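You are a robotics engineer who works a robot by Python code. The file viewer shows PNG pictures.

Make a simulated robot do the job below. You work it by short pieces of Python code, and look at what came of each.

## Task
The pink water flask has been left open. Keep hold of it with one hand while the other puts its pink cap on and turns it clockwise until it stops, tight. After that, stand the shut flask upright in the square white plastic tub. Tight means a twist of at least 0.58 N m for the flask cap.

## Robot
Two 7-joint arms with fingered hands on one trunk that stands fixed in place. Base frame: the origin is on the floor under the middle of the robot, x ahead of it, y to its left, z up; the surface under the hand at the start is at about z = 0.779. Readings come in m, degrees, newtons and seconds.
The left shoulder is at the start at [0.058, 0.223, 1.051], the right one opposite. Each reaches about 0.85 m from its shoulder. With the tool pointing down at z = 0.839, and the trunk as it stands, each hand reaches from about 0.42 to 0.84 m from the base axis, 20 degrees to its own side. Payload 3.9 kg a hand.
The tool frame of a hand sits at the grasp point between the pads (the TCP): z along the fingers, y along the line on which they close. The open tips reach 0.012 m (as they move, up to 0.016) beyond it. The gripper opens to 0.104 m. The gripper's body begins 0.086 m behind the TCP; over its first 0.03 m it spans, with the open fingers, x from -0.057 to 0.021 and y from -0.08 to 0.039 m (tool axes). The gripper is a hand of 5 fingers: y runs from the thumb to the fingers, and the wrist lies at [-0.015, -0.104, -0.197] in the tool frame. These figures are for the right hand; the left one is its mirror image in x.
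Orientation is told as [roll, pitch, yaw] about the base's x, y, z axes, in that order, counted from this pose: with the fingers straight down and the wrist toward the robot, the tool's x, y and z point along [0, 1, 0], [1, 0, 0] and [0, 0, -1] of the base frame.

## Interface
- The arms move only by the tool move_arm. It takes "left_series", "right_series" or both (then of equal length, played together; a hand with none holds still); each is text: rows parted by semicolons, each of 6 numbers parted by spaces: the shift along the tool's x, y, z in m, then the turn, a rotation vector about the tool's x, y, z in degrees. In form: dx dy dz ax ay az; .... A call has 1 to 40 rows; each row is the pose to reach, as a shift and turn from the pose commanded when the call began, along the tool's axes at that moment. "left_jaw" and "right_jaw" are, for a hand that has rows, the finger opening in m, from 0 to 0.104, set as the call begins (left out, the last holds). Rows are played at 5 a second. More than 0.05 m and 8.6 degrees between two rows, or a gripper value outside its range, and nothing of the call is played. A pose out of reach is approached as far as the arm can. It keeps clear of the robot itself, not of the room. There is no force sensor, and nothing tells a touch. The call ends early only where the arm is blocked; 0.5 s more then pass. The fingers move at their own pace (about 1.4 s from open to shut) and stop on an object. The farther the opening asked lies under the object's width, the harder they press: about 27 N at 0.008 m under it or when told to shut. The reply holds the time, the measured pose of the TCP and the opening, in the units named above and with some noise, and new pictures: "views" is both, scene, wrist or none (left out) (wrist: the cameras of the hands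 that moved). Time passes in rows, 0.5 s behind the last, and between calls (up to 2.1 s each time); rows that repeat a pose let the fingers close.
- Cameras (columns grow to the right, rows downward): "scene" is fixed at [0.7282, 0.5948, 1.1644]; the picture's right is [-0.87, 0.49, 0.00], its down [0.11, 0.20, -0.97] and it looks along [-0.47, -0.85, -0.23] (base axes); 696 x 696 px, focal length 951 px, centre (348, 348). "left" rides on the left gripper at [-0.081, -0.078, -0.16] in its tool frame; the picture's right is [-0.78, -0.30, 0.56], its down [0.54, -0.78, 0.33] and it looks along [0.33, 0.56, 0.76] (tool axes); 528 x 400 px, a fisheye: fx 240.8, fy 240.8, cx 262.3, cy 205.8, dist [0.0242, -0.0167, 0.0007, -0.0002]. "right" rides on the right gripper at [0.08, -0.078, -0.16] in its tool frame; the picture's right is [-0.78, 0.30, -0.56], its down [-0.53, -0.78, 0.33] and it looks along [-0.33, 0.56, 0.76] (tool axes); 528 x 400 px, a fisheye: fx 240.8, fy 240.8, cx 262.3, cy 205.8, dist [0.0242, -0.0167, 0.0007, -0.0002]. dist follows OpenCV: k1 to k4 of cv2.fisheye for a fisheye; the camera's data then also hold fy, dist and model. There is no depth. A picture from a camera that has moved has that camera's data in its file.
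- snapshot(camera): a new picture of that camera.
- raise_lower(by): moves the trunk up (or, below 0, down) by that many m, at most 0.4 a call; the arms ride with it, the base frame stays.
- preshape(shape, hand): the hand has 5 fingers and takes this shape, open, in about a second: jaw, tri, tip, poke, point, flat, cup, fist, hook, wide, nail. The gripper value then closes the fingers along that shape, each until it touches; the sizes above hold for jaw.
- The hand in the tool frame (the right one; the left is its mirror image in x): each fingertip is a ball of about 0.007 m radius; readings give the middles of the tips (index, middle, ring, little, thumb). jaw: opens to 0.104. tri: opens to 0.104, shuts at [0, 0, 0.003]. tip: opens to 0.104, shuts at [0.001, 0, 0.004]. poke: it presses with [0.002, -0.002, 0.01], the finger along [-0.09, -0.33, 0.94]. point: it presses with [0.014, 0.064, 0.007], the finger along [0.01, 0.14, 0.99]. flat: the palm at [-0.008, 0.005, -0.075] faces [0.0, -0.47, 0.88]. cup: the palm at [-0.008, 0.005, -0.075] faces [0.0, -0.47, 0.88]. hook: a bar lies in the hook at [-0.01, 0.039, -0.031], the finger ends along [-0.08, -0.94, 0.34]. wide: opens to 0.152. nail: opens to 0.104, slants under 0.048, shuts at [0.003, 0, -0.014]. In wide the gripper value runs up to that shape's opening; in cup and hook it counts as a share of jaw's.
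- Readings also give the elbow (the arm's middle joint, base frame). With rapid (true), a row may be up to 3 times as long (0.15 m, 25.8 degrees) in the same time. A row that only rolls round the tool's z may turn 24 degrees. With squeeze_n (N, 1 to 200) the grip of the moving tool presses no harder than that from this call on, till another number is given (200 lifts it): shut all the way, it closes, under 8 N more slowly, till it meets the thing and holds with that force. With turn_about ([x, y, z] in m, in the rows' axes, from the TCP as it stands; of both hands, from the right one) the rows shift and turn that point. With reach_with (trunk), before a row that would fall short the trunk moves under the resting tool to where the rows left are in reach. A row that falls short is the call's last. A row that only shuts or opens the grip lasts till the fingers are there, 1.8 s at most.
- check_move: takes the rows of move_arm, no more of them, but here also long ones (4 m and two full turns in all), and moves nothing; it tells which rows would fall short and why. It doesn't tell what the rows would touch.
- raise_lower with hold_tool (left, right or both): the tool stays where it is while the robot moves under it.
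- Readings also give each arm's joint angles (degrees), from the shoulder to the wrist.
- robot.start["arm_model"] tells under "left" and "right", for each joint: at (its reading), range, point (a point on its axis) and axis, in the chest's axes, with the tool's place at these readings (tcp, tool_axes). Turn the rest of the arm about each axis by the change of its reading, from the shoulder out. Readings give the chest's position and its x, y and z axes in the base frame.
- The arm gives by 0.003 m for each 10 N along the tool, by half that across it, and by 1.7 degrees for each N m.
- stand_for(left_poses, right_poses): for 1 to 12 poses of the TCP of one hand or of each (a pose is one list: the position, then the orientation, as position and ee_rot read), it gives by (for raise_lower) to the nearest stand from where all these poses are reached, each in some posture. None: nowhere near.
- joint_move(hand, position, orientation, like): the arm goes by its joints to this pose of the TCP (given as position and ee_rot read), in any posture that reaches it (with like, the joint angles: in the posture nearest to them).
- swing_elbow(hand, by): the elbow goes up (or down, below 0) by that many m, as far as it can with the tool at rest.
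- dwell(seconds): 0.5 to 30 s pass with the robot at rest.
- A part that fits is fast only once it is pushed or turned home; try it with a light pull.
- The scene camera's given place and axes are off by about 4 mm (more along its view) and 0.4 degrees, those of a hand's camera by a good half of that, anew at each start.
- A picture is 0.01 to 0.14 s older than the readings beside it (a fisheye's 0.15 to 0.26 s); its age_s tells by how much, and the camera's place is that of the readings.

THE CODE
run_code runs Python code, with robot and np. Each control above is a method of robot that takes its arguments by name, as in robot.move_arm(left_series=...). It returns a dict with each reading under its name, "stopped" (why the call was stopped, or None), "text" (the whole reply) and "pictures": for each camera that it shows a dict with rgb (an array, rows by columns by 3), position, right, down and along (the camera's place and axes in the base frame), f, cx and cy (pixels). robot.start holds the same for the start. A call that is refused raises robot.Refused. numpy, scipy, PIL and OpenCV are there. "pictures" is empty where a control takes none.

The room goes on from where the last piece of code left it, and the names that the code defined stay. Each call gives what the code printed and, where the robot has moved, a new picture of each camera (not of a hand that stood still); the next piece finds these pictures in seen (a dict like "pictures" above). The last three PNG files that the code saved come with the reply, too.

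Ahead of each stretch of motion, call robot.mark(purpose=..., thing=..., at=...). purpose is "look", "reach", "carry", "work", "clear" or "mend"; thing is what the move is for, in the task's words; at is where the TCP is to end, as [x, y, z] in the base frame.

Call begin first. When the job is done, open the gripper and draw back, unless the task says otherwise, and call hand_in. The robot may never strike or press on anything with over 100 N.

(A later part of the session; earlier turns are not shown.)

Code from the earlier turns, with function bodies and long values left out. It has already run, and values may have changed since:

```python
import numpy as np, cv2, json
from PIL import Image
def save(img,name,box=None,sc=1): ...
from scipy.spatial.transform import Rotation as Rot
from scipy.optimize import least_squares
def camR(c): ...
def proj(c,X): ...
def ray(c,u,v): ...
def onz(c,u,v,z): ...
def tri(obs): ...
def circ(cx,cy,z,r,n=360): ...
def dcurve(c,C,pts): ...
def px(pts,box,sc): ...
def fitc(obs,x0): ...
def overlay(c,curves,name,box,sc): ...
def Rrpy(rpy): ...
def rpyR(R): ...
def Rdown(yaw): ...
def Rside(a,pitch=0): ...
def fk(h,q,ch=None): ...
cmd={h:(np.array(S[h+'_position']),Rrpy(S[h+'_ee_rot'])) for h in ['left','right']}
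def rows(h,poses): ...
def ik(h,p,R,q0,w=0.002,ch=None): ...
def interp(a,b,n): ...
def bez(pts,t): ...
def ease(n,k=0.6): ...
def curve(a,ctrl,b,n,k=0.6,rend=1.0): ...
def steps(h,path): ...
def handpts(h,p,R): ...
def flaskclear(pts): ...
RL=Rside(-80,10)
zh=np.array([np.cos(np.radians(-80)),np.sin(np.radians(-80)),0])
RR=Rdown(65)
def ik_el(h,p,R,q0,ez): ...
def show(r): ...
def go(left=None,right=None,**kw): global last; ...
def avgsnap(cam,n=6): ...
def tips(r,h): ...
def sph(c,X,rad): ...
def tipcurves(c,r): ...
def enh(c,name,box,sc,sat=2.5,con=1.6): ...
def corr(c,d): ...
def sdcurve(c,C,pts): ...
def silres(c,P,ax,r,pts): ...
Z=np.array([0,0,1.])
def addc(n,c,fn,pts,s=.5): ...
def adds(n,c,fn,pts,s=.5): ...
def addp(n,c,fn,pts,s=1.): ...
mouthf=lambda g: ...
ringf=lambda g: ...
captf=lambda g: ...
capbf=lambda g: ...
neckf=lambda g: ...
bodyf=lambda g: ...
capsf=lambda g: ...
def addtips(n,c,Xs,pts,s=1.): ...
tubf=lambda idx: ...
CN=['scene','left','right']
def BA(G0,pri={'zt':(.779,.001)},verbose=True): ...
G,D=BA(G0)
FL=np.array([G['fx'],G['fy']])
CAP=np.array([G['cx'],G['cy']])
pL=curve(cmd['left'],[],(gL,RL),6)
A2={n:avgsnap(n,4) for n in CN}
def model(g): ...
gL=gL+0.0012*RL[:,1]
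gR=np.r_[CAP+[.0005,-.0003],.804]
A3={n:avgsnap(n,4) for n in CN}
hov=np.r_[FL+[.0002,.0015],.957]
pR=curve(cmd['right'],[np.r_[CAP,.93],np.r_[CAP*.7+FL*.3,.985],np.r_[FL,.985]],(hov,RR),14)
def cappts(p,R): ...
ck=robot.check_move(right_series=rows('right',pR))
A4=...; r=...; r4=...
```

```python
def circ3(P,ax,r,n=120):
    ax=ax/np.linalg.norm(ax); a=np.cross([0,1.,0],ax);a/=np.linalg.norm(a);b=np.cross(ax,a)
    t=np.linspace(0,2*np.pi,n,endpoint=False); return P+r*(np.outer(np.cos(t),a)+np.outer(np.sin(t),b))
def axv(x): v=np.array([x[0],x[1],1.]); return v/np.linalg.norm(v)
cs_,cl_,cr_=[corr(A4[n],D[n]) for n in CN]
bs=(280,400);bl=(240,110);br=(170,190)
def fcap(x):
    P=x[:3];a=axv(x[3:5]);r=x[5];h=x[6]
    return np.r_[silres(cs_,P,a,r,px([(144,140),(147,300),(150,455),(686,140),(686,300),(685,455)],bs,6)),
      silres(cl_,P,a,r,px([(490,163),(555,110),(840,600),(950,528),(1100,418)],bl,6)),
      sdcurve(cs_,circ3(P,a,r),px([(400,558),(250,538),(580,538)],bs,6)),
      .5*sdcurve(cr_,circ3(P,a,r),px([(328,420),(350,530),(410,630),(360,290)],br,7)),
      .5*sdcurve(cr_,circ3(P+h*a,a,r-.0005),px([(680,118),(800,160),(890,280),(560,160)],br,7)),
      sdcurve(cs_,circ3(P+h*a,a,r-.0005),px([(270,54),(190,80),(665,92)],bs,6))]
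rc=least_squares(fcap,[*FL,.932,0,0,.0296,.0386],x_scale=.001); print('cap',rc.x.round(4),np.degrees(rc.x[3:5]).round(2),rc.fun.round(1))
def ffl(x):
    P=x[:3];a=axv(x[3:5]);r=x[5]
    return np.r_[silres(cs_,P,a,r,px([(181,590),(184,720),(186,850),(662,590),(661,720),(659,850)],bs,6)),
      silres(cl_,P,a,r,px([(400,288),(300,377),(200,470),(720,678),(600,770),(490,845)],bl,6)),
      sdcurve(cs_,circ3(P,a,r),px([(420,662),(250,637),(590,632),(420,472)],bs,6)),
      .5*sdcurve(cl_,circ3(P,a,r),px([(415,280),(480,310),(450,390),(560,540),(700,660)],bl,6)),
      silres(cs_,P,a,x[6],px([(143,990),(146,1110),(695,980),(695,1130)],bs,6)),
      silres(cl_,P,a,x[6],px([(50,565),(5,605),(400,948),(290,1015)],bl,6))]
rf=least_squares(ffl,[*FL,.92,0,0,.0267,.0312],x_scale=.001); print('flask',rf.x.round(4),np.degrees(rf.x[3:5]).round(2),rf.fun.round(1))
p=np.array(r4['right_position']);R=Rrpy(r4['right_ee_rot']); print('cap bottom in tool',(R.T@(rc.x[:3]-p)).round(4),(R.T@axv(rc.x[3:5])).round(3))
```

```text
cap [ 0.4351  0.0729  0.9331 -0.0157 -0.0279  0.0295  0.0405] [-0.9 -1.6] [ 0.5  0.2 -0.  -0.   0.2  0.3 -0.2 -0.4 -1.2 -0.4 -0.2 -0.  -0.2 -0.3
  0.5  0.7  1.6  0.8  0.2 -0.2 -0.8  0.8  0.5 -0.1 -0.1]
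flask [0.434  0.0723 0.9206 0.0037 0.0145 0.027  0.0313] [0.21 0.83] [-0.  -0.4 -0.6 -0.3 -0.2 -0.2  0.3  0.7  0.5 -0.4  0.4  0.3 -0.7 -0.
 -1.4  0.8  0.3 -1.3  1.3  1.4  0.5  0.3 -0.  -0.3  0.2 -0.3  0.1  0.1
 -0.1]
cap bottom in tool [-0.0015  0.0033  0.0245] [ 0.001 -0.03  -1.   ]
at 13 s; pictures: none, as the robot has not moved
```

```python
from scipy.ndimage import map_coordinates, gaussian_filter1d
def edge_at(c,q,n,w=3.0,al=1.5):
    t=np.array([-n[1],n[0]]); s=np.arange(-w-2,w+2.01,.1); prof=0
    for a in np.linspace(-al,al,5):
        P=q+np.outer(s,n)+a*t
        prof=prof+np.stack([map_coordinates(c['rgb'][...,k].astype(float),[P[:,1],P[:,0]],order=1,mode='nearest') for k in range(3)],1)/5
    g=np.linalg.norm(gaussian_filter1d(prof,6,axis=0,order=1),axis=1); g[np.abs(s)>w]=0; i=g.argmax()
    return q+s[i]*n,g[i]*10,s[i]
def siledges(c,P,a,r,hs,side,w=2.5):
    out=[]
    for h in hs:
        def pt(h,rr):
            C=P+h*a; v=c['position']-C; v-=a*(v@a); d=np.linalg.norm(v); v/=d; u=np.cross(a,v)*side; k=r/d
            return proj(c,C+rr*(k*v+np.sqrt(1-k*k)*u))[0]
        q=pt(h,r); t=pt(h+.001,r)-q; t/=np.linalg.norm(t); n=np.array([t[1],-t[0]]); n*=np.sign(n@(pt(h,r+.001)-q))
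        e,g,s=edge_at(c,q,n,w); out.append((*e,g,s,h))
    return np.array(out)
E={}
for nm,c in [('s',cs_),('l',cl_)]:
    for side in [1,-1]:
        E['cap',nm,side]=siledges(c,rc.x[:3],axv(rc.x[3:5]),rc.x[5],np.arange(.002,.038,.003),side)
        E['neck',nm,side]=siledges(c,rf.x[:3],axv(rf.x[3:5]),rf.x[5],np.arange(-.035,-.001,.003),side)
        E['body',nm,side]=siledges(c,rf.x[:3],axv(rf.x[3:5]),rf.x[6],np.arange(-.085,-.05,.003),side)
for k,v in E.items(): print(k,v[:,3].round(1),v[:,2].round(0))
def dots(c,name,box,sc,pts):
    img=cv2.resize(c['rgb'][box[1]:box[3],box[0]:box[2]],None,fx=sc,fy=sc,interpolation=cv2.INTER_CUBIC).copy()
    for q in pts: q=(q[:2]-box[:2]+.5)*sc-.5; cv2.circle(img,(int(round(q[0])),int(round(q[1]))),2,(255,0,0),-1)
    Image.fromarray(img).save(name)
dots(cs_,'a.png',(280,400,420,630),5,np.vstack([v for k,v in E.items() if k[1]=='s']))
dots(cl_,'b.png',(200,80,450,320),5,np.vstack([v for k,v in E.items() if k[1]=='l']))
```

```text
('cap', 's', 1) [-0.1 -0.  -0.1 -0.1 -0.1 -0.1 -0.2 -0.2 -0.3 -0.3 -0.3 -0.4] [73. 71. 72. 73. 81. 80. 81. 81. 79. 81. 80. 82.]
('neck', 's', 1) [-0.4 -0.2 -0.4 -0.8 -0.9 -0.5  2.5 -0.4 -0.5 -0.6 -0.6 -0.6] [37. 11.  9.  9.  9. 11. 17. 52. 77. 76. 71. 54.]
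('body', 's', 1) [-2.4 -2.3 -2.3 -2.4 -1.3 -0.   0.1  0.1  0.1 -0.  -0.1 -0.1] [  1.   8.   7.   2.  10.  76.  94.  98. 101. 100.  89.  63.]
('cap', 's', -1) [-2.4 -1.2 -1.3 -1.4 -1.6  0.9  2.3  0.7  0.7  0.7  0.7  0.7] [13.  6.  6.  7.  7. 14. 34. 57. 59. 60. 62. 70.]
('neck', 's', -1) [-0.5 -0.2 -0.2 -0.3 -0.   0.2 -0.1  0.2  0.3  0.1 -0.   0.3] [23. 27. 26. 26. 24. 25. 23. 26. 29. 25. 21. 14.]
('body', 's', -1) [ 2.5  2.5 -0.2  2.5  0.9  2.3 -0.2 -0.3 -0.   0.1 -0.1  0.2] [ 9.  6. 12. 10. 29.  7. 14. 28. 29. 32. 32. 39.]
('cap', 'l', 1) [-0.1  2.5  2.5  2.5  2.5 -0.3 -0.5 -0.5 -0.7 -0.7 -1.  -1.1] [21. 33. 35. 39. 42. 35. 31. 26. 17. 21. 18. 15.]
('neck', 'l', 1) [-0.1 -0.2 -1.8 -0.   0.2  0.1 -0.   0.1  0.2  0.1  0.1  0.3] [18. 13.  4. 26. 25. 20. 18. 15. 15. 15. 17. 11.]
('body', 'l', 1) [-1.3 -2.4 -2.4 -2.4 -0.  -0.2  0.2  0.4  0.4  0.2  0.2  0.3] [ 7. 10. 29. 12.  9. 10. 20. 20. 20. 22. 22. 19.]
('cap', 'l', -1) [ 1.2  1.3 -2.4  1.8  1.5  2.4  1.7 -2.4  0.8  2.2  1.  -2.4] [24. 23.  5.  7. 24.  3.  4.  5.  7.  8. 20. 44.]
('neck', 'l', -1) [ 0.4  0.2  0.2  0.1 -0.2  1.   0.9  0.8  0.8  0.8  0.9  0.7] [11. 12. 10.  8.  4. 10. 34. 30. 24. 17. 16.  8.]
('body', 'l', -1) [0.4 0.8 2.3 0.7 0.7 0.9 0.9 0.6 0.6 0.5 0.4 0.3] [44. 51. 52. 56. 66. 65. 67. 49. 39. 36. 32. 26.]
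at 13 s; pictures: a.png, b.png
```

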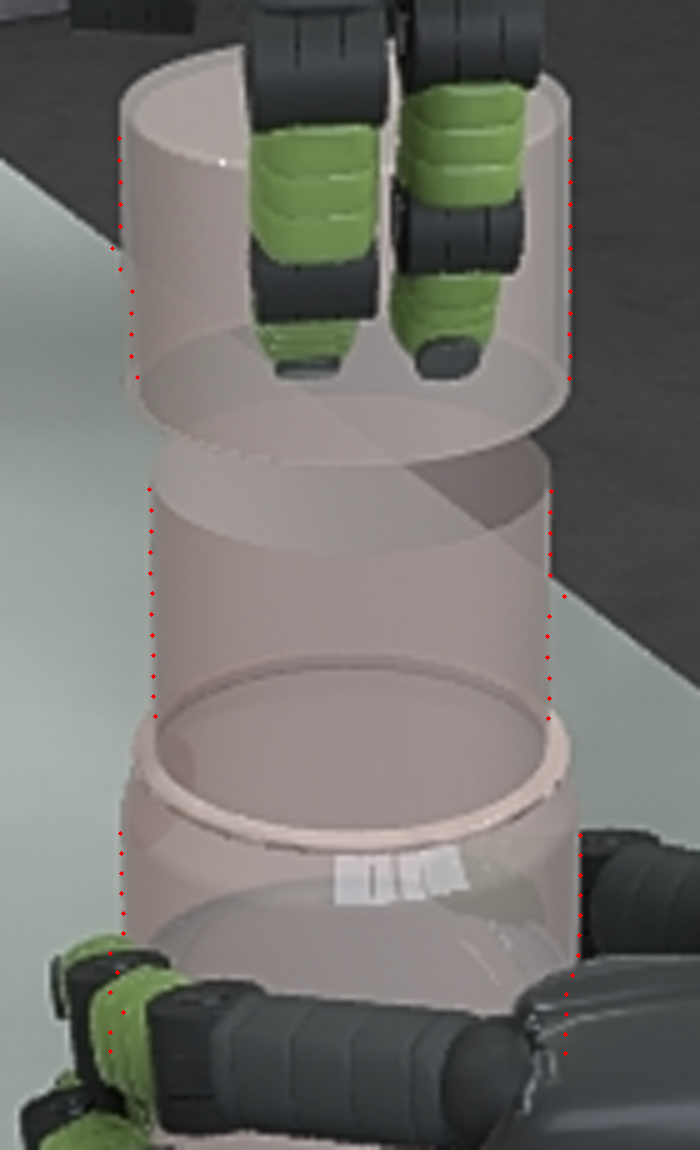

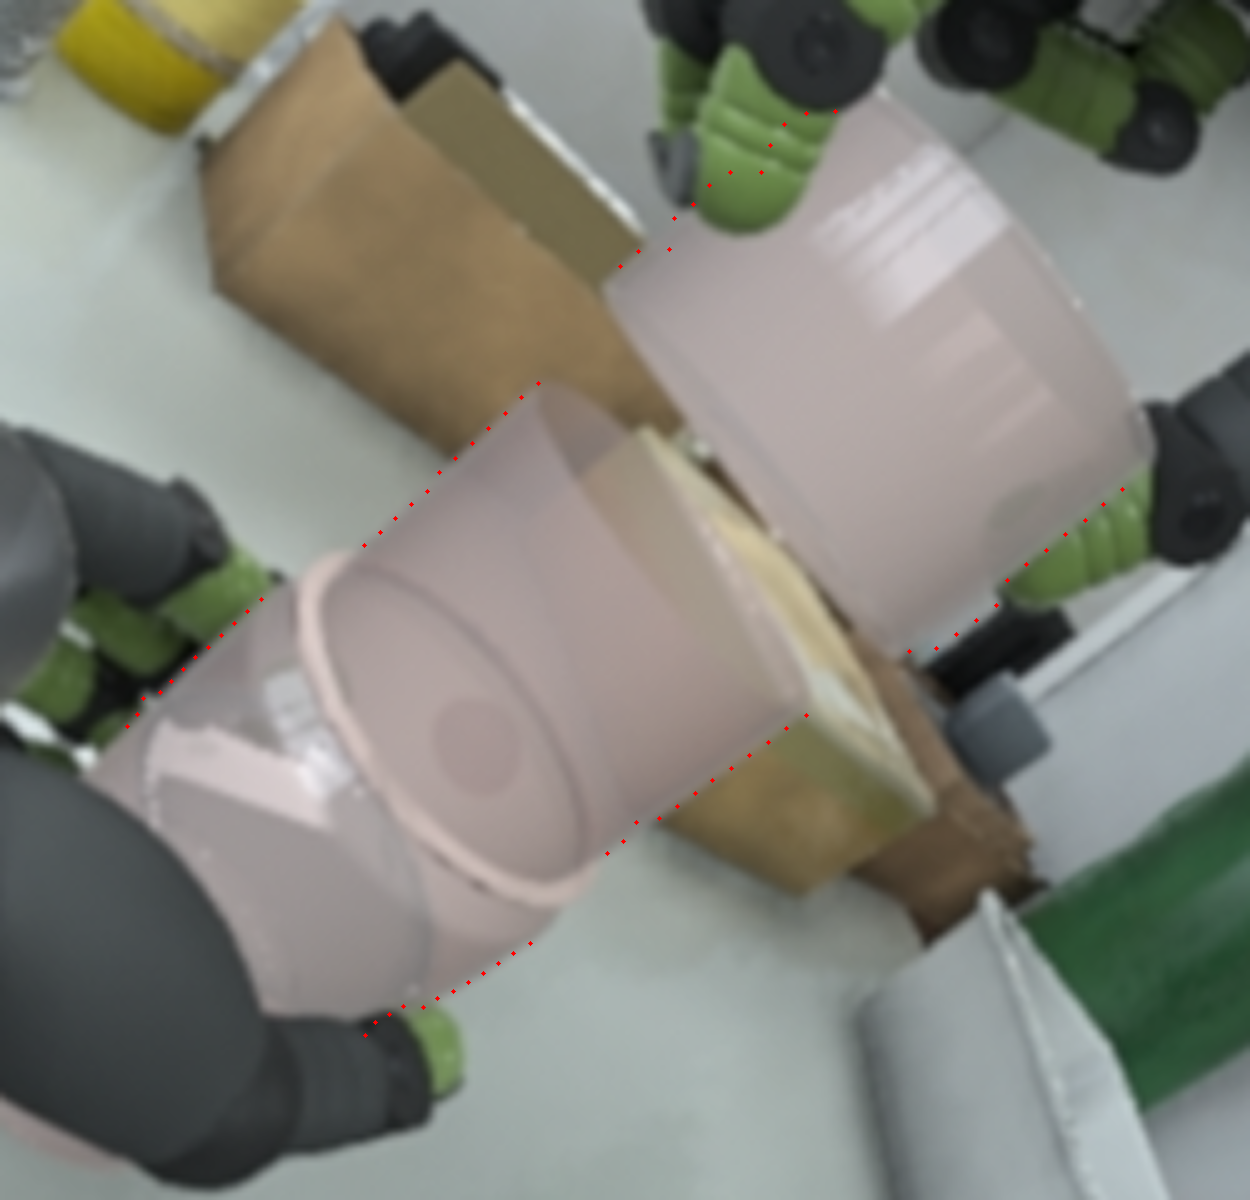

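```python
def sel(k,idx): return E[k][idx,:2]
def fcap2(x):
    P=x[:3];a=axv(x[3:5]);r=x[5];h=x[6]
    return np.r_[silres(cs_,P,a,r,np.vstack([sel(('cap','s',1),range(12)),sel(('cap','s',-1),range(7,12))])),
      silres(cl_,P,a,r,np.vstack([sel(('cap','l',1),[0,5,6,7,8,9]),sel(('cap','l',-1),[0,1]),px([(875,88)],(200,80),5)])),
      sdcurve(cs_,circ3(P,a,r),px([(400,558),(250,538),(580,538)],bs,6)),
      sdcurve(cs_,circ3(P+h*a,a,r-.0005),px([(270,54),(190,80),(665,92)],bs,6))]
rc2=least_squares(fcap2,rc.x,x_scale=.001); print('cap',rc2.x.round(4),np.degrees(rc2.x[3:5]).round(2),rc2.fun.round(1))
def ffl2(x):
    P=x[:3];a=axv(x[3:5]);r=x[5]
    return np.r_[silres(cs_,P,a,r,np.vstack([sel(('neck','s',1),[0,7,8,9,10,11]),sel(('neck','s',-1),range(11))])),
      silres(cl_,P,a,r,np.vstack([sel(('neck','l',1),[0,1,3,4,5,6,7,8,9,10]),sel(('neck','l',-1),[0,1,2,6,7,8,9,10])])),
      sdcurve(cs_,circ3(P,a,r),px([(420,662),(250,637),(590,632),(420,472)],bs,6)),
      silres(cs_,P,a,x[6],np.vstack([sel(('body','s',1),range(5,12)),sel(('body','s',-1),range(7,12))])),
      silres(cl_,P,a,x[6],np.vstack([sel(('body','l',1),range(6,12)),sel(('body','l',-1),range(3,12))]))]
rf2=least_squares(ffl2,rf.x,x_scale=.001); print('flask',rf2.x.round(4),np.degrees(rf2.x[3:5]).round(2),rf2.fun.round(1))
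print('cap bottom in tool',(R.T@(rc2.x[:3]-p)).round(4),(R.T@axv(rc2.x[3:5])).round(3))
```

```text
cap [ 0.4355  0.0737  0.9323 -0.0288 -0.0744  0.0295  0.042 ] [-1.65 -4.26] [-0.   0.1  0.1  0.1  0.2  0.3  0.2  0.3  0.2  0.3  0.4  0.3  0.4  0.3
  0.3  0.3  0.2  1.  -0.  -0.4 -0.5 -0.9 -1.   0.   0.3 -2.   0.4 -0.4
  0.   0.9 -0.3 -0.7]
flask [0.4342 0.0723 0.9212 0.007  0.011  0.027  0.0315] [0.4  0.63] [-0.4 -0.3 -0.4 -0.4 -0.4 -0.4 -0.6 -0.3 -0.4 -0.5 -0.2 -0.  -0.3 -0.1
  0.  -0.2 -0.3  0.1 -0.   0.2  0.4  0.3  0.2  0.3  0.4  0.3  0.3  0.1
 -0.1 -0.1  0.6  0.5  0.5  0.5  0.6  0.1  0.5 -0.4  0.1 -0.4 -0.3 -0.3
 -0.3 -0.4 -0.4 -0.4 -0.4 -0.1 -0.  -0.3  0.   0.2  0.4  0.4  0.2  0.2
  0.3  0.3  0.3  0.5  0.5  0.1  0.1  0.  -0.1 -0.2]
cap bottom in tool [-0.0015  0.0042  0.0252] [-0.007 -0.078 -0.997]
at 13 s; pictures: none, as the robot has not moved
```

```python
def lineedges(c,pts,w=2):
    pts=np.array(pts); out=[]
    for i,q in enumerate(pts):
        t=pts[min(i+1,len(pts)-1)]-pts[max(i-1,0)]; t/=np.linalg.norm(t); out.append(edge_at(c,q,np.array([t[1],-t[0]]),w)[0])
    return np.array(out)
eb=lineedges(cl_,px([(615,315),(635,345),(660,380),(675,402),(735,480),(790,540),(830,588),(860,620),(880,640)],(200,80),5))
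et=lineedges(cl_,px([(900,108),(930,135),(965,168),(1010,218),(1050,268),(1095,330),(1125,380)],(200,80),5))
dots(cl_,'a.png',(300,85,445,225),7,np.vstack([eb,et]))
def outer(c,P,a,r,pts,sgn):
    # distance of points from the outer envelope of a rim, along the image of the axis
    q=proj(c,circ3(P,a,r,720)); d=proj(c,P+.005*a)[0]-proj(c,P)[0]; d/=np.linalg.norm(d); t=np.array([d[1],-d[0]]); out=[]
    u=q@t; v=q@d
    for p_ in pts:
        u0=p_@t; i=np.where((u-u0)*(np.roll(u,-1)-u0)<=0)[0]
        if len(i)==0: out.append(3.);continue
        j=(i+1)%len(u); vv=v[i]+(v[j]-v[i])*(u0-u[i])/(u[j]-u[i]); out.append(p_@d-(vv.max() if sgn>0 else vv.min()))
    return np.array(out)
def fcap3(x):
    P=x[:3];a=axv(x[3:5]);r=x[5];h=x[6]
    return np.r_[silres(cs_,P,a,r,np.vstack([sel(('cap','s',1),range(12)),sel(('cap','s',-1),range(7,12))])),
      silres(cl_,P,a,r,np.vstack([sel(('cap','l',1),[0,5,6]),sel(('cap','l',-1),[0,1])])),
      outer(cl_,P,a,r,eb,-1),outer(cl_,P+h*a,a,r-.001,et,1),
      sdcurve(cs_,circ3(P,a,r),px([(400,558),(250,538),(580,538)],bs,6))]
rc3=least_squares(fcap3,rc.x,x_scale=.001); print('cap',rc3.x.round(4),np.degrees(rc3.x[3:5]).round(2),rc3.fun.round(1))
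print('cap bottom in tool',(R.T@(rc3.x[:3]-p)).round(4),(R.T@axv(rc3.x[3:5])).round(3))
d=np.abs(A4['right']['rgb'].astype(int)-A3['right']['rgb'])
Image.fromarray(np.hstack([cv2.resize(A['right']['rgb'][195:300,205:310],None,fx=6,fy=6,interpolation=cv2.INTER_CUBIC) for A in (A3,A4)])).save('b.png')
```

```text
cap [ 0.4356  0.0727  0.9331 -0.0174 -0.0068  0.0297  0.0397] [-1.   -0.39] [ 0.4  0.4  0.2  0.2  0.1  0.1 -0.1 -0.1 -0.3 -0.3 -0.4 -0.6 -0.1 -0.1
 -0.   0.   0.1  0.2  0.2  0.   0.4  0.4 -0.9 -0.7 -0.4 -0.5 -0.2 -0.5
  0.9  0.3 -0.3  0.2  0.2 -0.2 -0.2  0.7 -0.7 -0.  -1.  -0.8 -1.2]
cap bottom in tool [-0.002   0.0034  0.0244] [ 0.011 -0.012 -1.   ]
at 13 s; pictures: a.png, b.png
```

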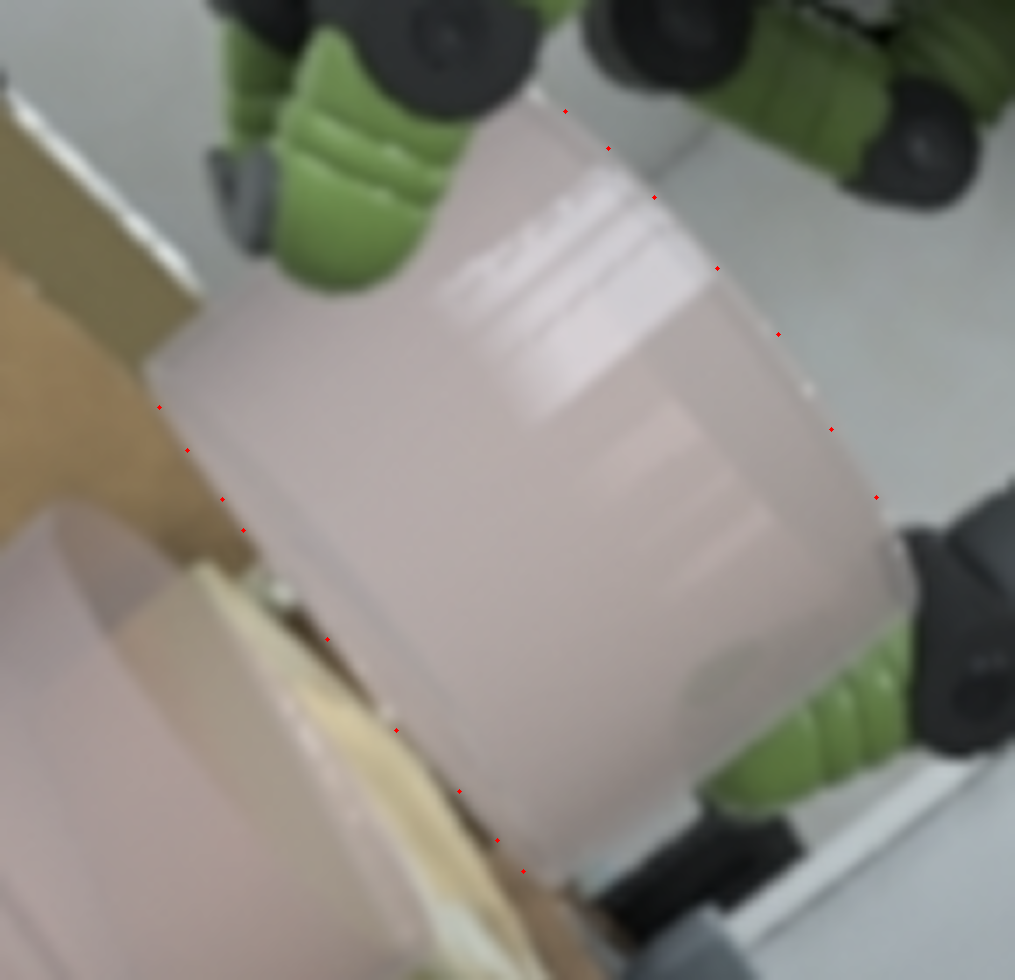

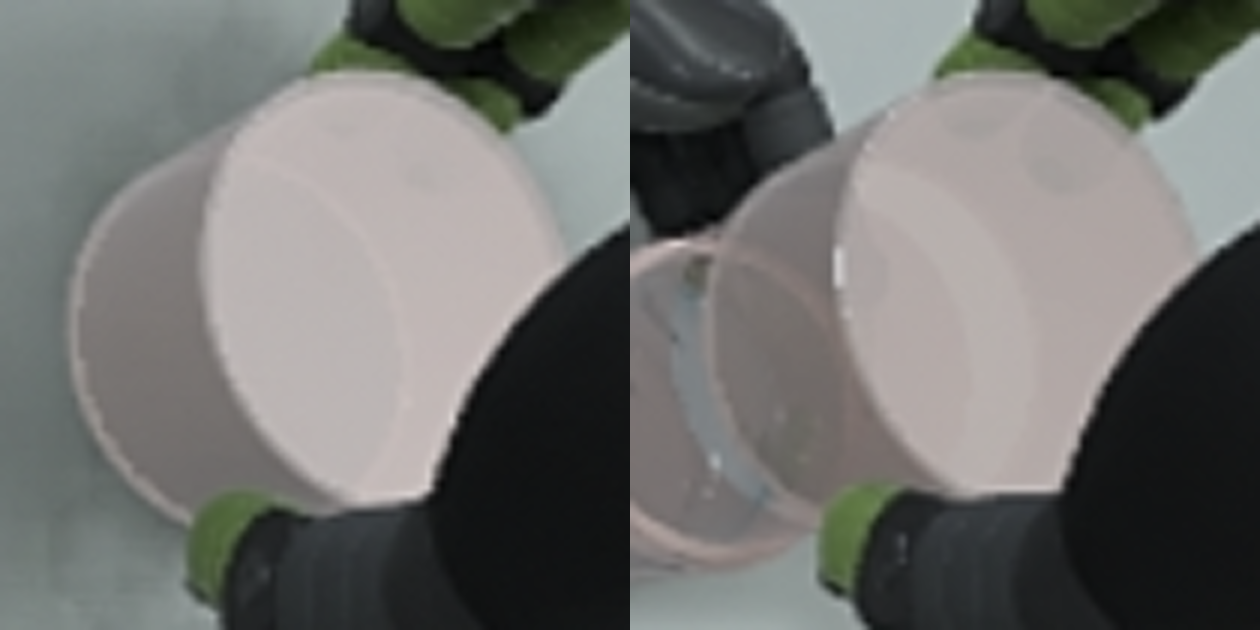

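```python
tiltR=Rot.from_rotvec(np.radians(0.7)*np.cross(Z,[.49,.87,0])).as_matrix()
RR2=tiltR@RR
# keep the cap's lower rim centre as the reference point
off=np.array([-.0010,-.0005,0])-(RR2-RR)@np.array([0,0,.025])
p1=hov+off; p1[2]=.938
pa=[(np.r_[p1[:2],z],RR2) for z in [.953,.948,.9445,.941,.938]]
r=go(None,pa); r5=r; print(r['right_fingertips'],r['left_fingertips'])
def look(tag=None):
    A={n:avgsnap(n,4) for n in CN}
    enh(A['scene'],'a.png',(280,420,420,610),6,2,1.3)
    enh(A['left'],'b.png',(220,110,410,300),5,2,1.3)
    return A
A5=look()
```

```text
left [0.4341 0.0609 0.8445] [-80.1, 0.1, 9.8] w 0.0462 | err mm [-1.  -0.6  2.5] rot(base) [-0.12  0.08 -0.2 ] elbow [0.0658, 0.4159, 0.7892] q [7.4, 37.7, -22.0, 129.6, 41.0, -25.7, 78.6]
right [0.4318 0.0698 0.9387] [-0.1, 0.8, 64.8] w 0.0463 | err mm [-0.2  0.4  0.7] rot(base) [-0.16 -0.1  -0.2 ] elbow [0.3731, -0.3077, 1.0211] q [92.8, 18.2, -66.5, 107.8, -103.5, 78.7, -158.0]
t 14.8 stopped None chest [0.0193, 0.0016, 1.0587]
["right joints allow a turn about the tool's z of: [160.0, -10.0]"]
[[0.0092, 0.0328, 0.0042], [-0.0085, 0.0338, 0.0034], [-0.0247, -0.0058, -0.0658], [-0.0365, -0.0063, -0.0714], [0.0018, -0.0332, 0.0027]] [[-0.0061, 0.0306, 0.0035], [0.0105, 0.0331, 0.0044], [0.0274, 0.035, 0.0001], [0.0411, 0.0362, -0.012], [-0.001, -0.0342, 0.003]]
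at 15 s; pictures: scene, right, a.png, b.png
```

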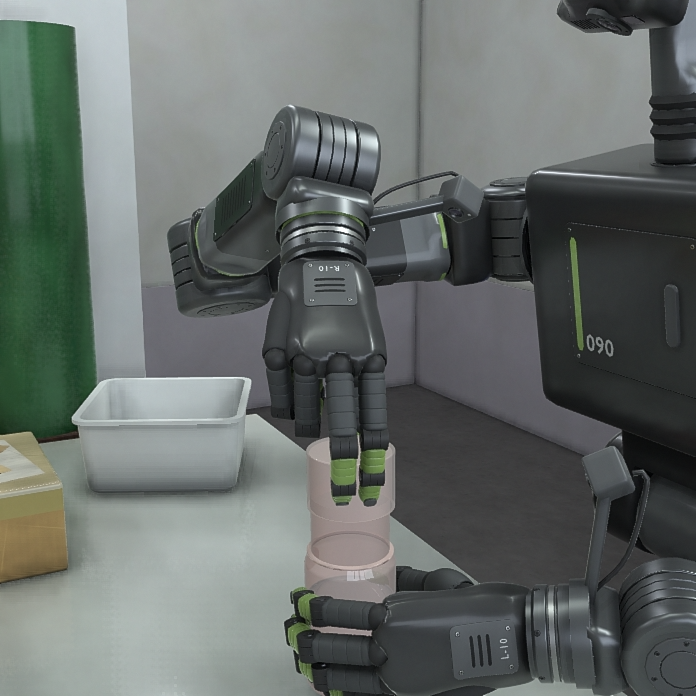

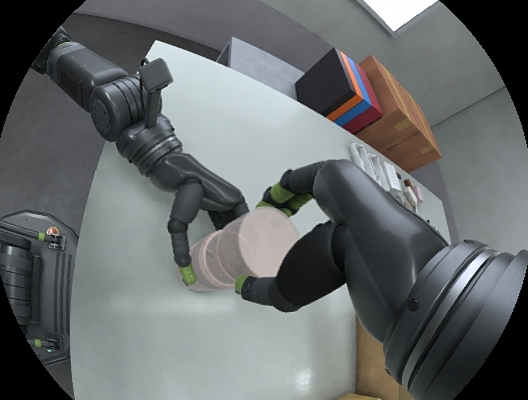

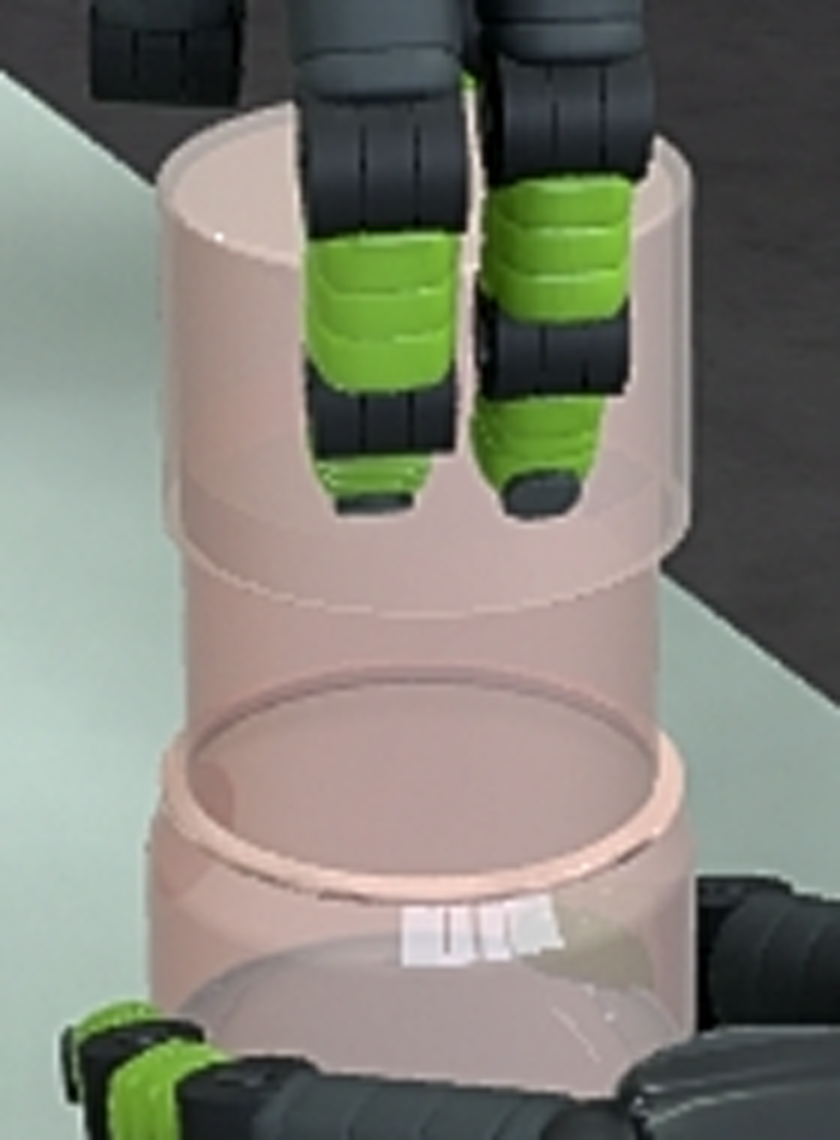

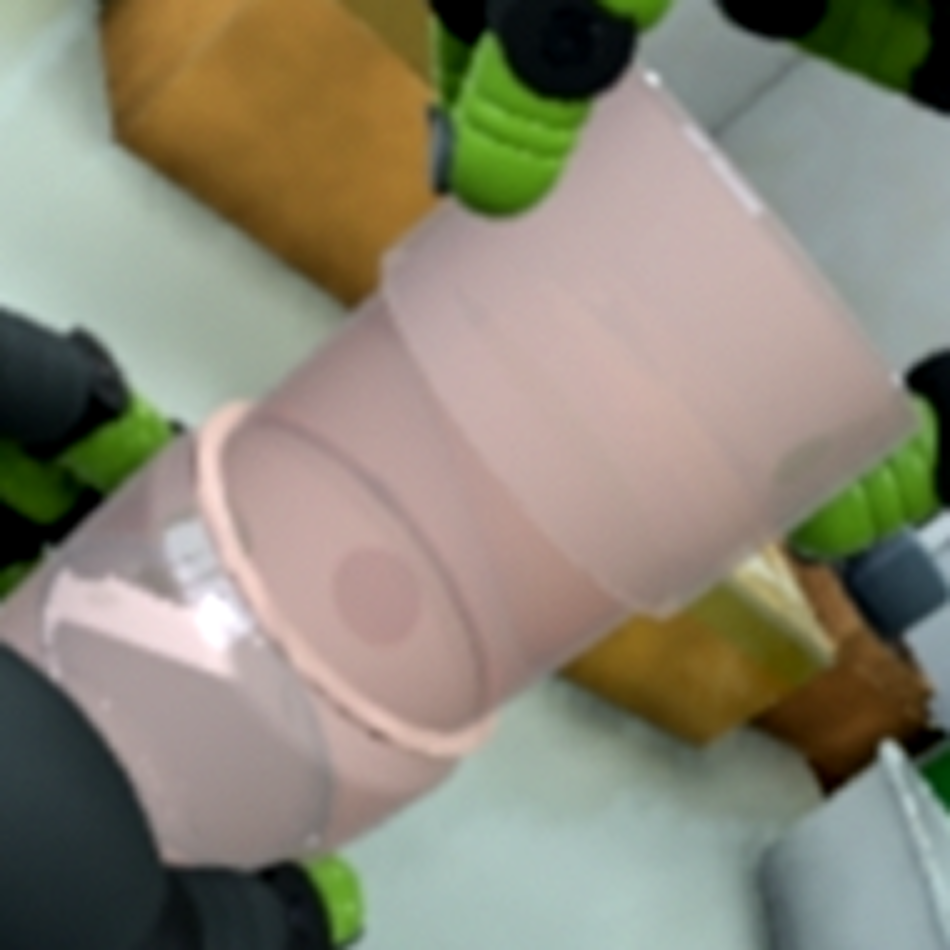

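```python
p2=p1+[.0003,-.0002,0]
r=go(None,[(np.r_[p2[:2],z],RR2) for z in [.933,.928,.923,.919,.916,.913]]); r6=r; print(r['right_fingertips'],r['left_fingertips'])
A6=look()
```

```text
left [0.434  0.0611 0.8446] [-80.1, 0.2, 9.8] w 0.046 | err mm [-1.1 -0.4  2.6] rot(base) [-0.13  0.18 -0.2 ] elbow [0.0658, 0.4159, 0.7892] q [7.4, 37.7, -21.9, 129.6, 41.0, -25.8, 78.7]
right [0.4313 0.0699 0.9135] [-0.2, 0.8, 64.9] w 0.0463 | err mm [-1.   0.7  0.5] rot(base) [-0.2  -0.19 -0.1 ] elbow [0.37, -0.3132, 1.0082] q [90.3, 18.9, -68.4, 108.9, -106.2, 76.8, -158.0]
t 16.5 stopped None chest [0.0191, 0.0016, 1.0587]
["right joints allow a turn about the tool's z of: [360.0, -10.0]"]
[[0.0092, 0.0339, 0.0044], [-0.0093, 0.0337, 0.005], [-0.0247, -0.0058, -0.0658], [-0.0365, -0.0063, -0.0714], [0.001, -0.0327, 0.0034]] [[-0.0061, 0.0306, 0.0035], [0.0105, 0.0331, 0.0044], [0.0274, 0.035, 0.0001], [0.0411, 0.0362, -0.012], [-0.0002, -0.034, 0.0025]]
at 16 s; pictures: scene, right, a.png, b.png
```

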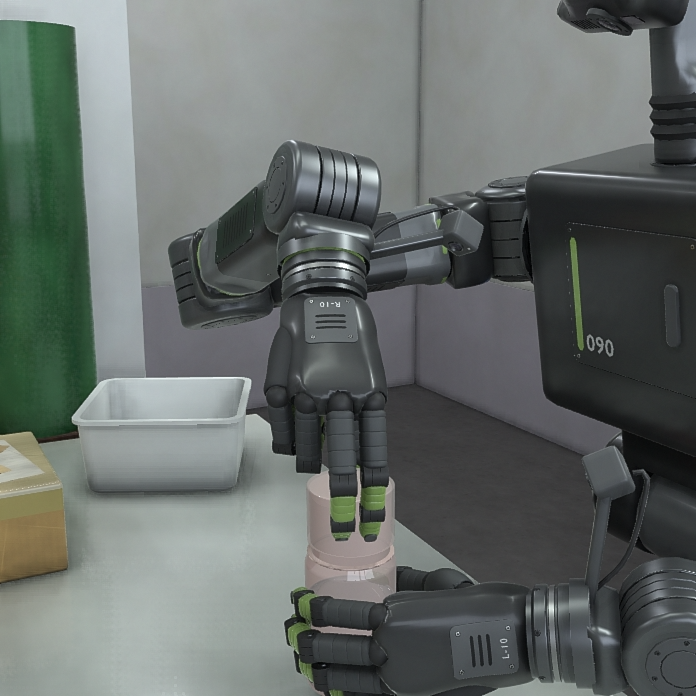

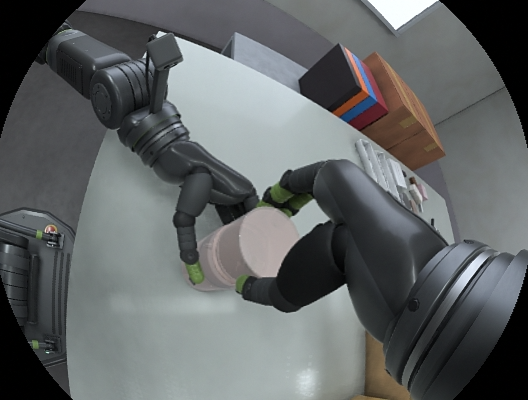

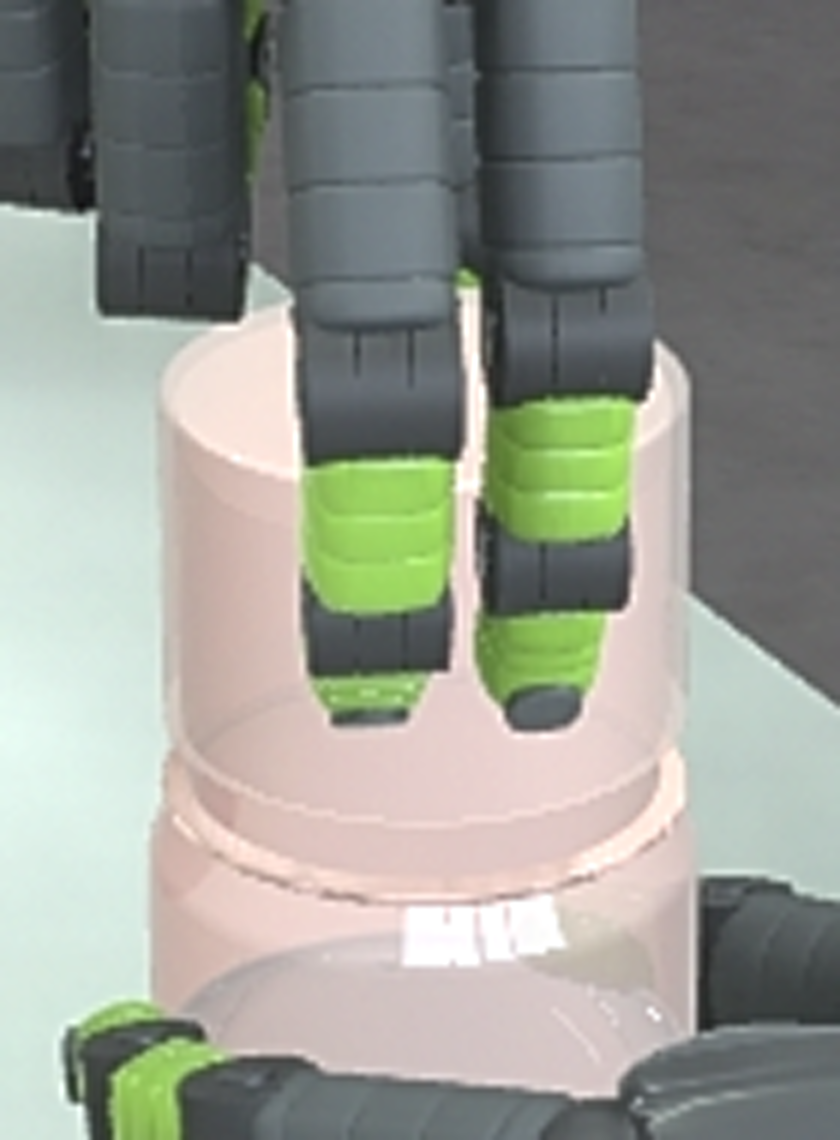

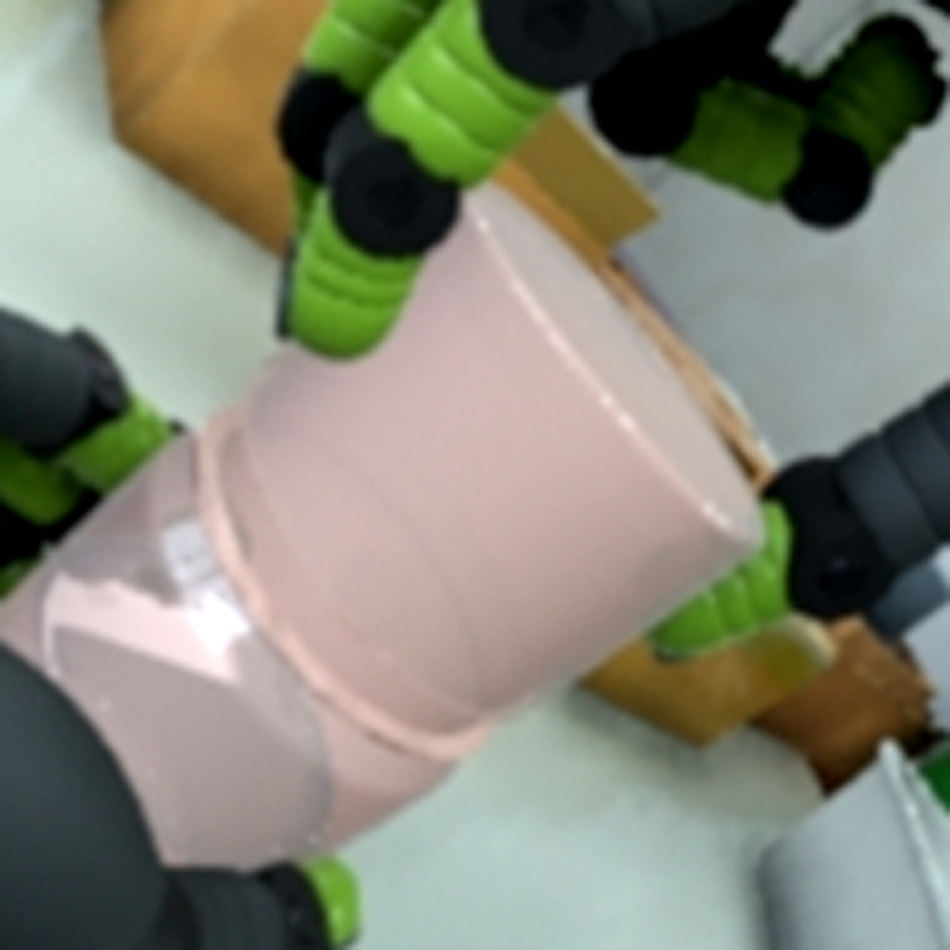

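```python
r=go(None,[(np.r_[p2[:2],z],RR2) for z in [.9105,.9085]]); r7=r; print(r['right_fingertips'],r['left_fingertips'])
A7=look()
ctool=np.array([-.001,.0015,0])
axF=Rot.from_rotvec(np.radians(0.35)*np.cross(Z,[.49,.87,0])).as_matrix()@Z
piv=cmd['right'][0]+cmd['right'][1]@ctool
def turnpose(dyaw,z,Rb=RR2):
    R=Rot.from_rotvec(axF*np.radians(dyaw)).as_matrix()@Rb
    return (np.r_[piv[:2],z]-R@ctool,R)
for tot in [200,215,230,250]:
    n=int(np.ceil(tot/8.4)); pa=[turnpose(-tot*t,.9085-.0015*t) for t in np.linspace(0,1,n+1)[1:]]
    print(tot,robot.check_move(right_series=rows('right',pa))['text'].split('\n')[0])
```

```text
left [0.4339 0.061  0.8445] [-80.1, 0.1, 9.8] w 0.046 | err mm [-1.2 -0.5  2.5] rot(base) [-0.12  0.08 -0.2 ] elbow [0.0647, 0.4172, 0.7888] q [7.4, 37.7, -22.0, 129.5, 41.0, -25.7, 78.7]
right [0.4316 0.0699 0.9125] [-0.1, 0.7, 64.9] w 0.0463 | err mm [-0.7  0.7  4. ] rot(base) [-0.07 -0.14 -0.1 ] elbow [0.3699, -0.3112, 1.0091] q [90.0, 19.1, -68.5, 109.1, -106.5, 76.5, -158.0]
t 17.2 stopped None chest [0.018, -0.0004, 1.0583]
["right joints allow a turn about the tool's z of: [360.0, -10.0]"]
[[0.0092, 0.0339, 0.0044], [-0.0093, 0.0337, 0.005], [-0.0247, -0.0058, -0.0658], [-0.0365, -0.0063, -0.0714], [0.001, -0.0327, 0.0034]] [[-0.0061, 0.0306, 0.0035], [0.0105, 0.0331, 0.0044], [0.0274, 0.035, 0.0001], [0.0411, 0.0362, -0.012], [-0.0002, -0.034, 0.0025]]
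200 right hand would fall short: row 22, 23, 24 (row 22: joint 7 at its end (1 is at the shoulder); short by 0.0 m and 165.0 degrees; another posture of the arm reaches the last pose; with reach_with the robot looks for a place from which the rows are in reach)
215 right hand would fall short: row 22, 23, 24, 25, 26 (row 22: joint 7 at its end (1 is at the shoulder); short by 0.001 m and 167.0 degrees; another posture of the arm reaches the last pose; with reach_with the robot looks for a place from which the rows are in reach)
230 right hand would fall short: row 22, 23, 24, 25, 26, 27, 28 (row 22: joint 7 at its end (1 is at the shoulder); short by 0.0 m and 168.0 degrees; another posture of the arm reaches the last pose; with reach_with the robot looks for a place from which the rows are in reach)
250 right hand would fall short: row 22, 23, 24, 25, 26, 27, 28, 29, 30 (row 22: joint 7 at its end (1 is at the shoulder); short by 0.0 m and 165.0 degrees; another posture of the arm reaches the last pose; with reach_with the robot looks for a place from which the rows are in reach)
at 17 s; pictures: scene, a.png, b.png
```

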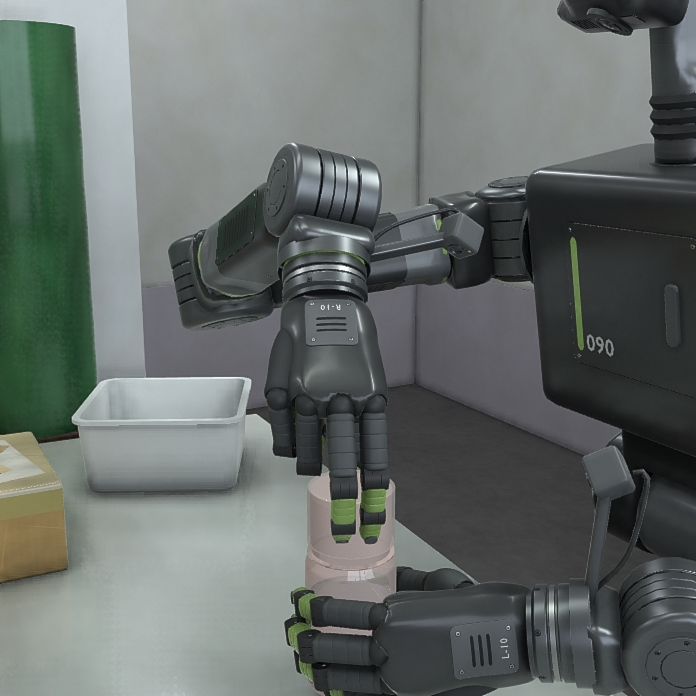

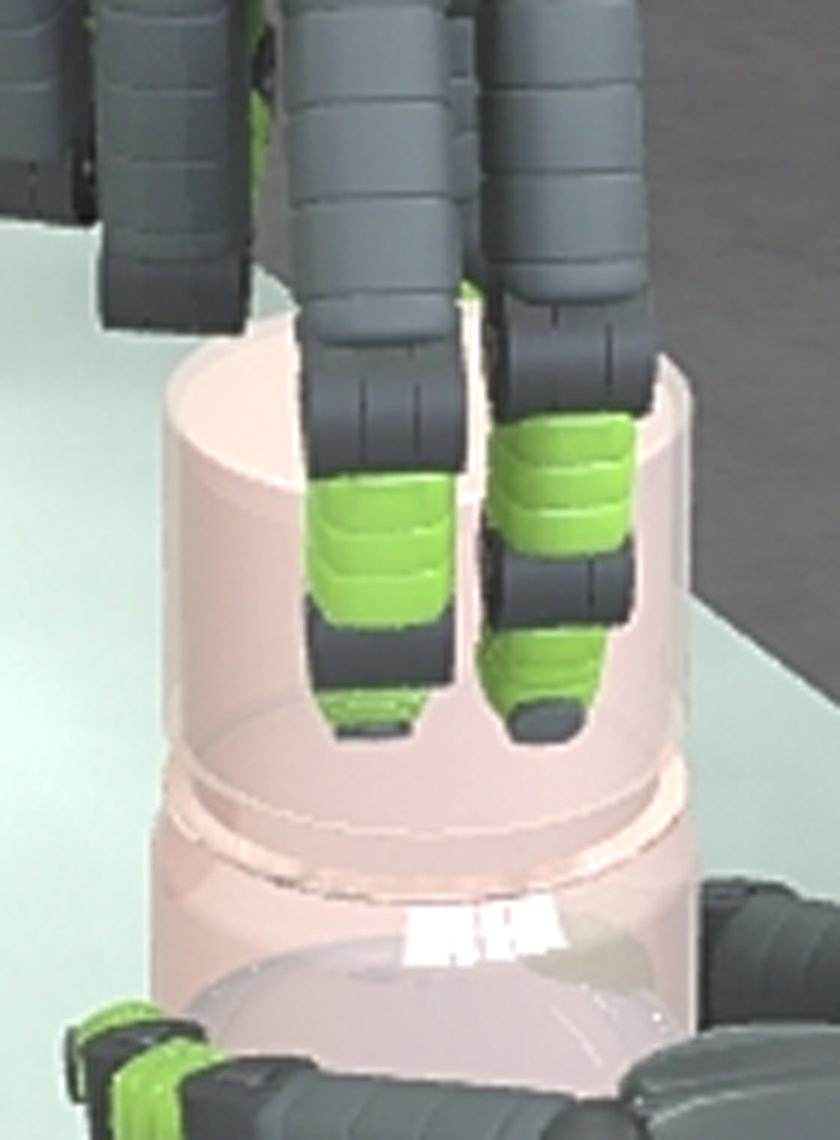

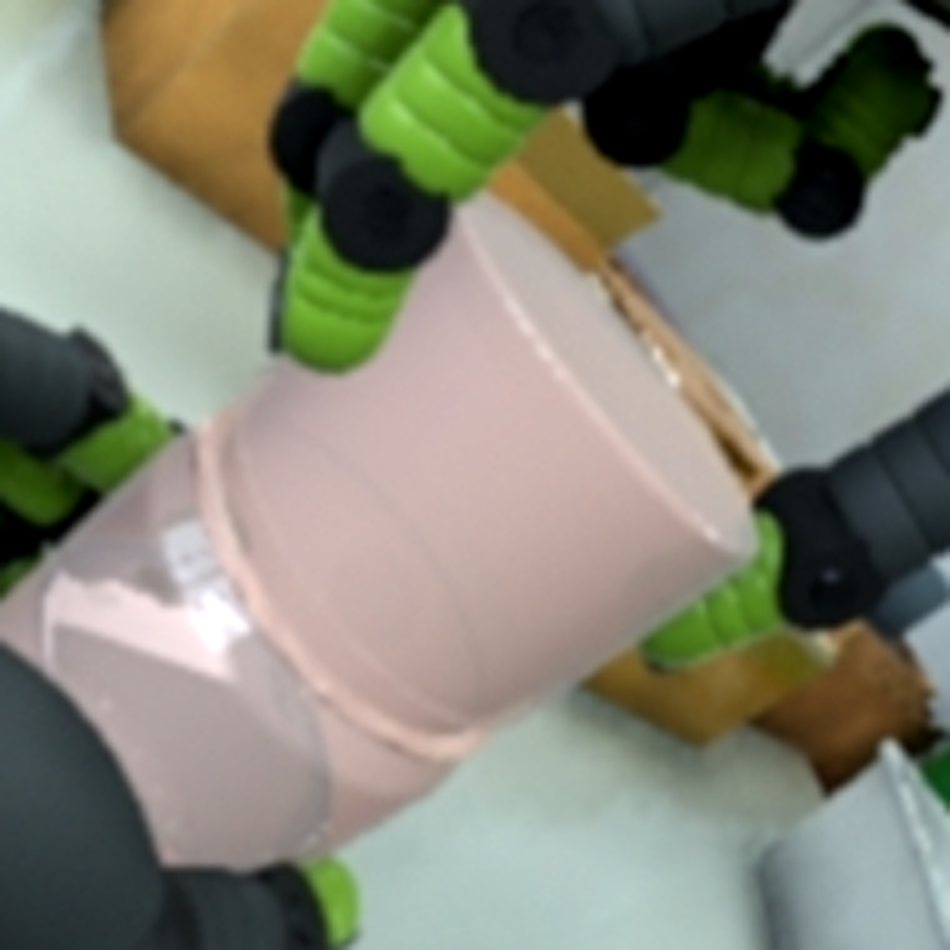

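```python
def rows(h,poses):
    p0,Rc=cmd[h]; out=[]; wp=np.zeros(3)
    for p,R in poses:
        d=Rc.T@(np.array(p)-p0); w=Rot.from_matrix(Rc.T@R).as_rotvec(degrees=True); n=np.linalg.norm(w)
        if n>1e-6:
            w2=w*(n-360)/n
            if np.linalg.norm(w2-wp)<np.linalg.norm(w-wp): w=w2
        wp=w
        out.append(' '.join('%.5f'%v for v in d)+' '+' '.join('%.3f'%v for v in w))
    return '; '.join(out)
def stroke(y0,y1,z0,z1,step=8.4):
    n=int(np.ceil(abs(y1-y0)/step)); return [turnpose(y0+(y1-y0)*t,z0+(z1-z0)*t) for t in np.linspace(0,1,n+1)[1:]]
for tot in [200,215,230,250]:
    print(tot,robot.check_move(right_series=rows('right',stroke(0,-tot,.9095,.908)))['text'].split('\n')[0])
q=np.array(r7['right_joint angles'])
for p,R in stroke(0,-230,.9095,.908,16):
    q,e=ik('right',p,R,q); pts=fk('right',q)[2]; print(rpyR(R).round(0),q.round(0),round(e,2),pts[3].round(2),pts[5].round(2))
```

```text
200 every row is in reach
215 every row is in reach
230 every row is in reach
250 every row is in reach
[-0.  1. 50.] [  91.   18.  -70.  112. -116.   82. -139.] 0.0 [ 0.37 -0.3   1.01] [ 0.38 -0.02  1.11]
[-0.  1. 34.] [  92.   14.  -72.  114. -123.   90. -121.] 0.0 [ 0.38 -0.29  1.01] [0.36 0.   1.11]
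[-0.  1. 19.] [  93.   10.  -73.  114. -127.  100. -106.] 0.0 [ 0.38 -0.26  1.02] [0.34 0.02 1.11]
[-0.  1.  4.] [  93.    5.  -74.  111. -129.  110.  -92.] 0.0 [ 0.38 -0.24  1.02] [0.33 0.05 1.11]
[ -0.   0. -12.] [  98.    2.  -79.  106. -124.  115.  -75.] 0.0 [ 0.39 -0.21  1.05] [0.33 0.08 1.11]
[ -0.   0. -27.] [ 106.   -2.  -86.  100. -113.  115.  -58.] 0.0 [ 0.38 -0.19  1.09] [0.33 0.11 1.11]
[ -0.   0. -42.] [ 112.   -6.  -91.   93. -102.  115.  -44.] 0.0 [ 0.37 -0.17  1.12] [0.35 0.13 1.11]
[ -0.   0. -58.] [116. -10. -96.  86. -92. 115. -32.] 0.0 [ 0.37 -0.15  1.14] [0.37 0.15 1.11]
[ -0.   0. -73.] [ 118.  -13. -100.   78.  -81.  115.  -22.] 0.0 [ 0.36 -0.13  1.15] [0.39 0.17 1.11]
[ -0.   0. -88.] [ 120.  -16. -105.   70.  -71.  115.  -12.] 0.0 [ 0.35 -0.12  1.16] [0.42 0.18 1.11]
[  -0.    0. -104.] [ 121.  -18. -109.   62.  -61.  115.   -3.] 0.0 [ 0.34 -0.1   1.16] [0.45 0.18 1.11]
[   0.   -0. -119.] [ 121.  -19. -113.   56.  -51.  115.    7.] 0.0 [ 0.34 -0.1   1.16] [0.47 0.17 1.11]
[   0.    0. -134.] [ 120.  -18. -114.   52.  -45.  115.   19.] 0.0 [ 0.35 -0.1   1.15] [0.5  0.16 1.11]
[   0.    0. -150.] [ 119.  -16. -114.   51.  -38.  113.   32.] 0.0 [ 0.35 -0.12  1.14] [0.52 0.14 1.11]
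[   0.    0. -165.] [ 118.  -13. -114.   52.  -32.  108.   45.] 0.0 [ 0.36 -0.13  1.15] [0.53 0.11 1.11]
at 17 s; pictures: scene
```

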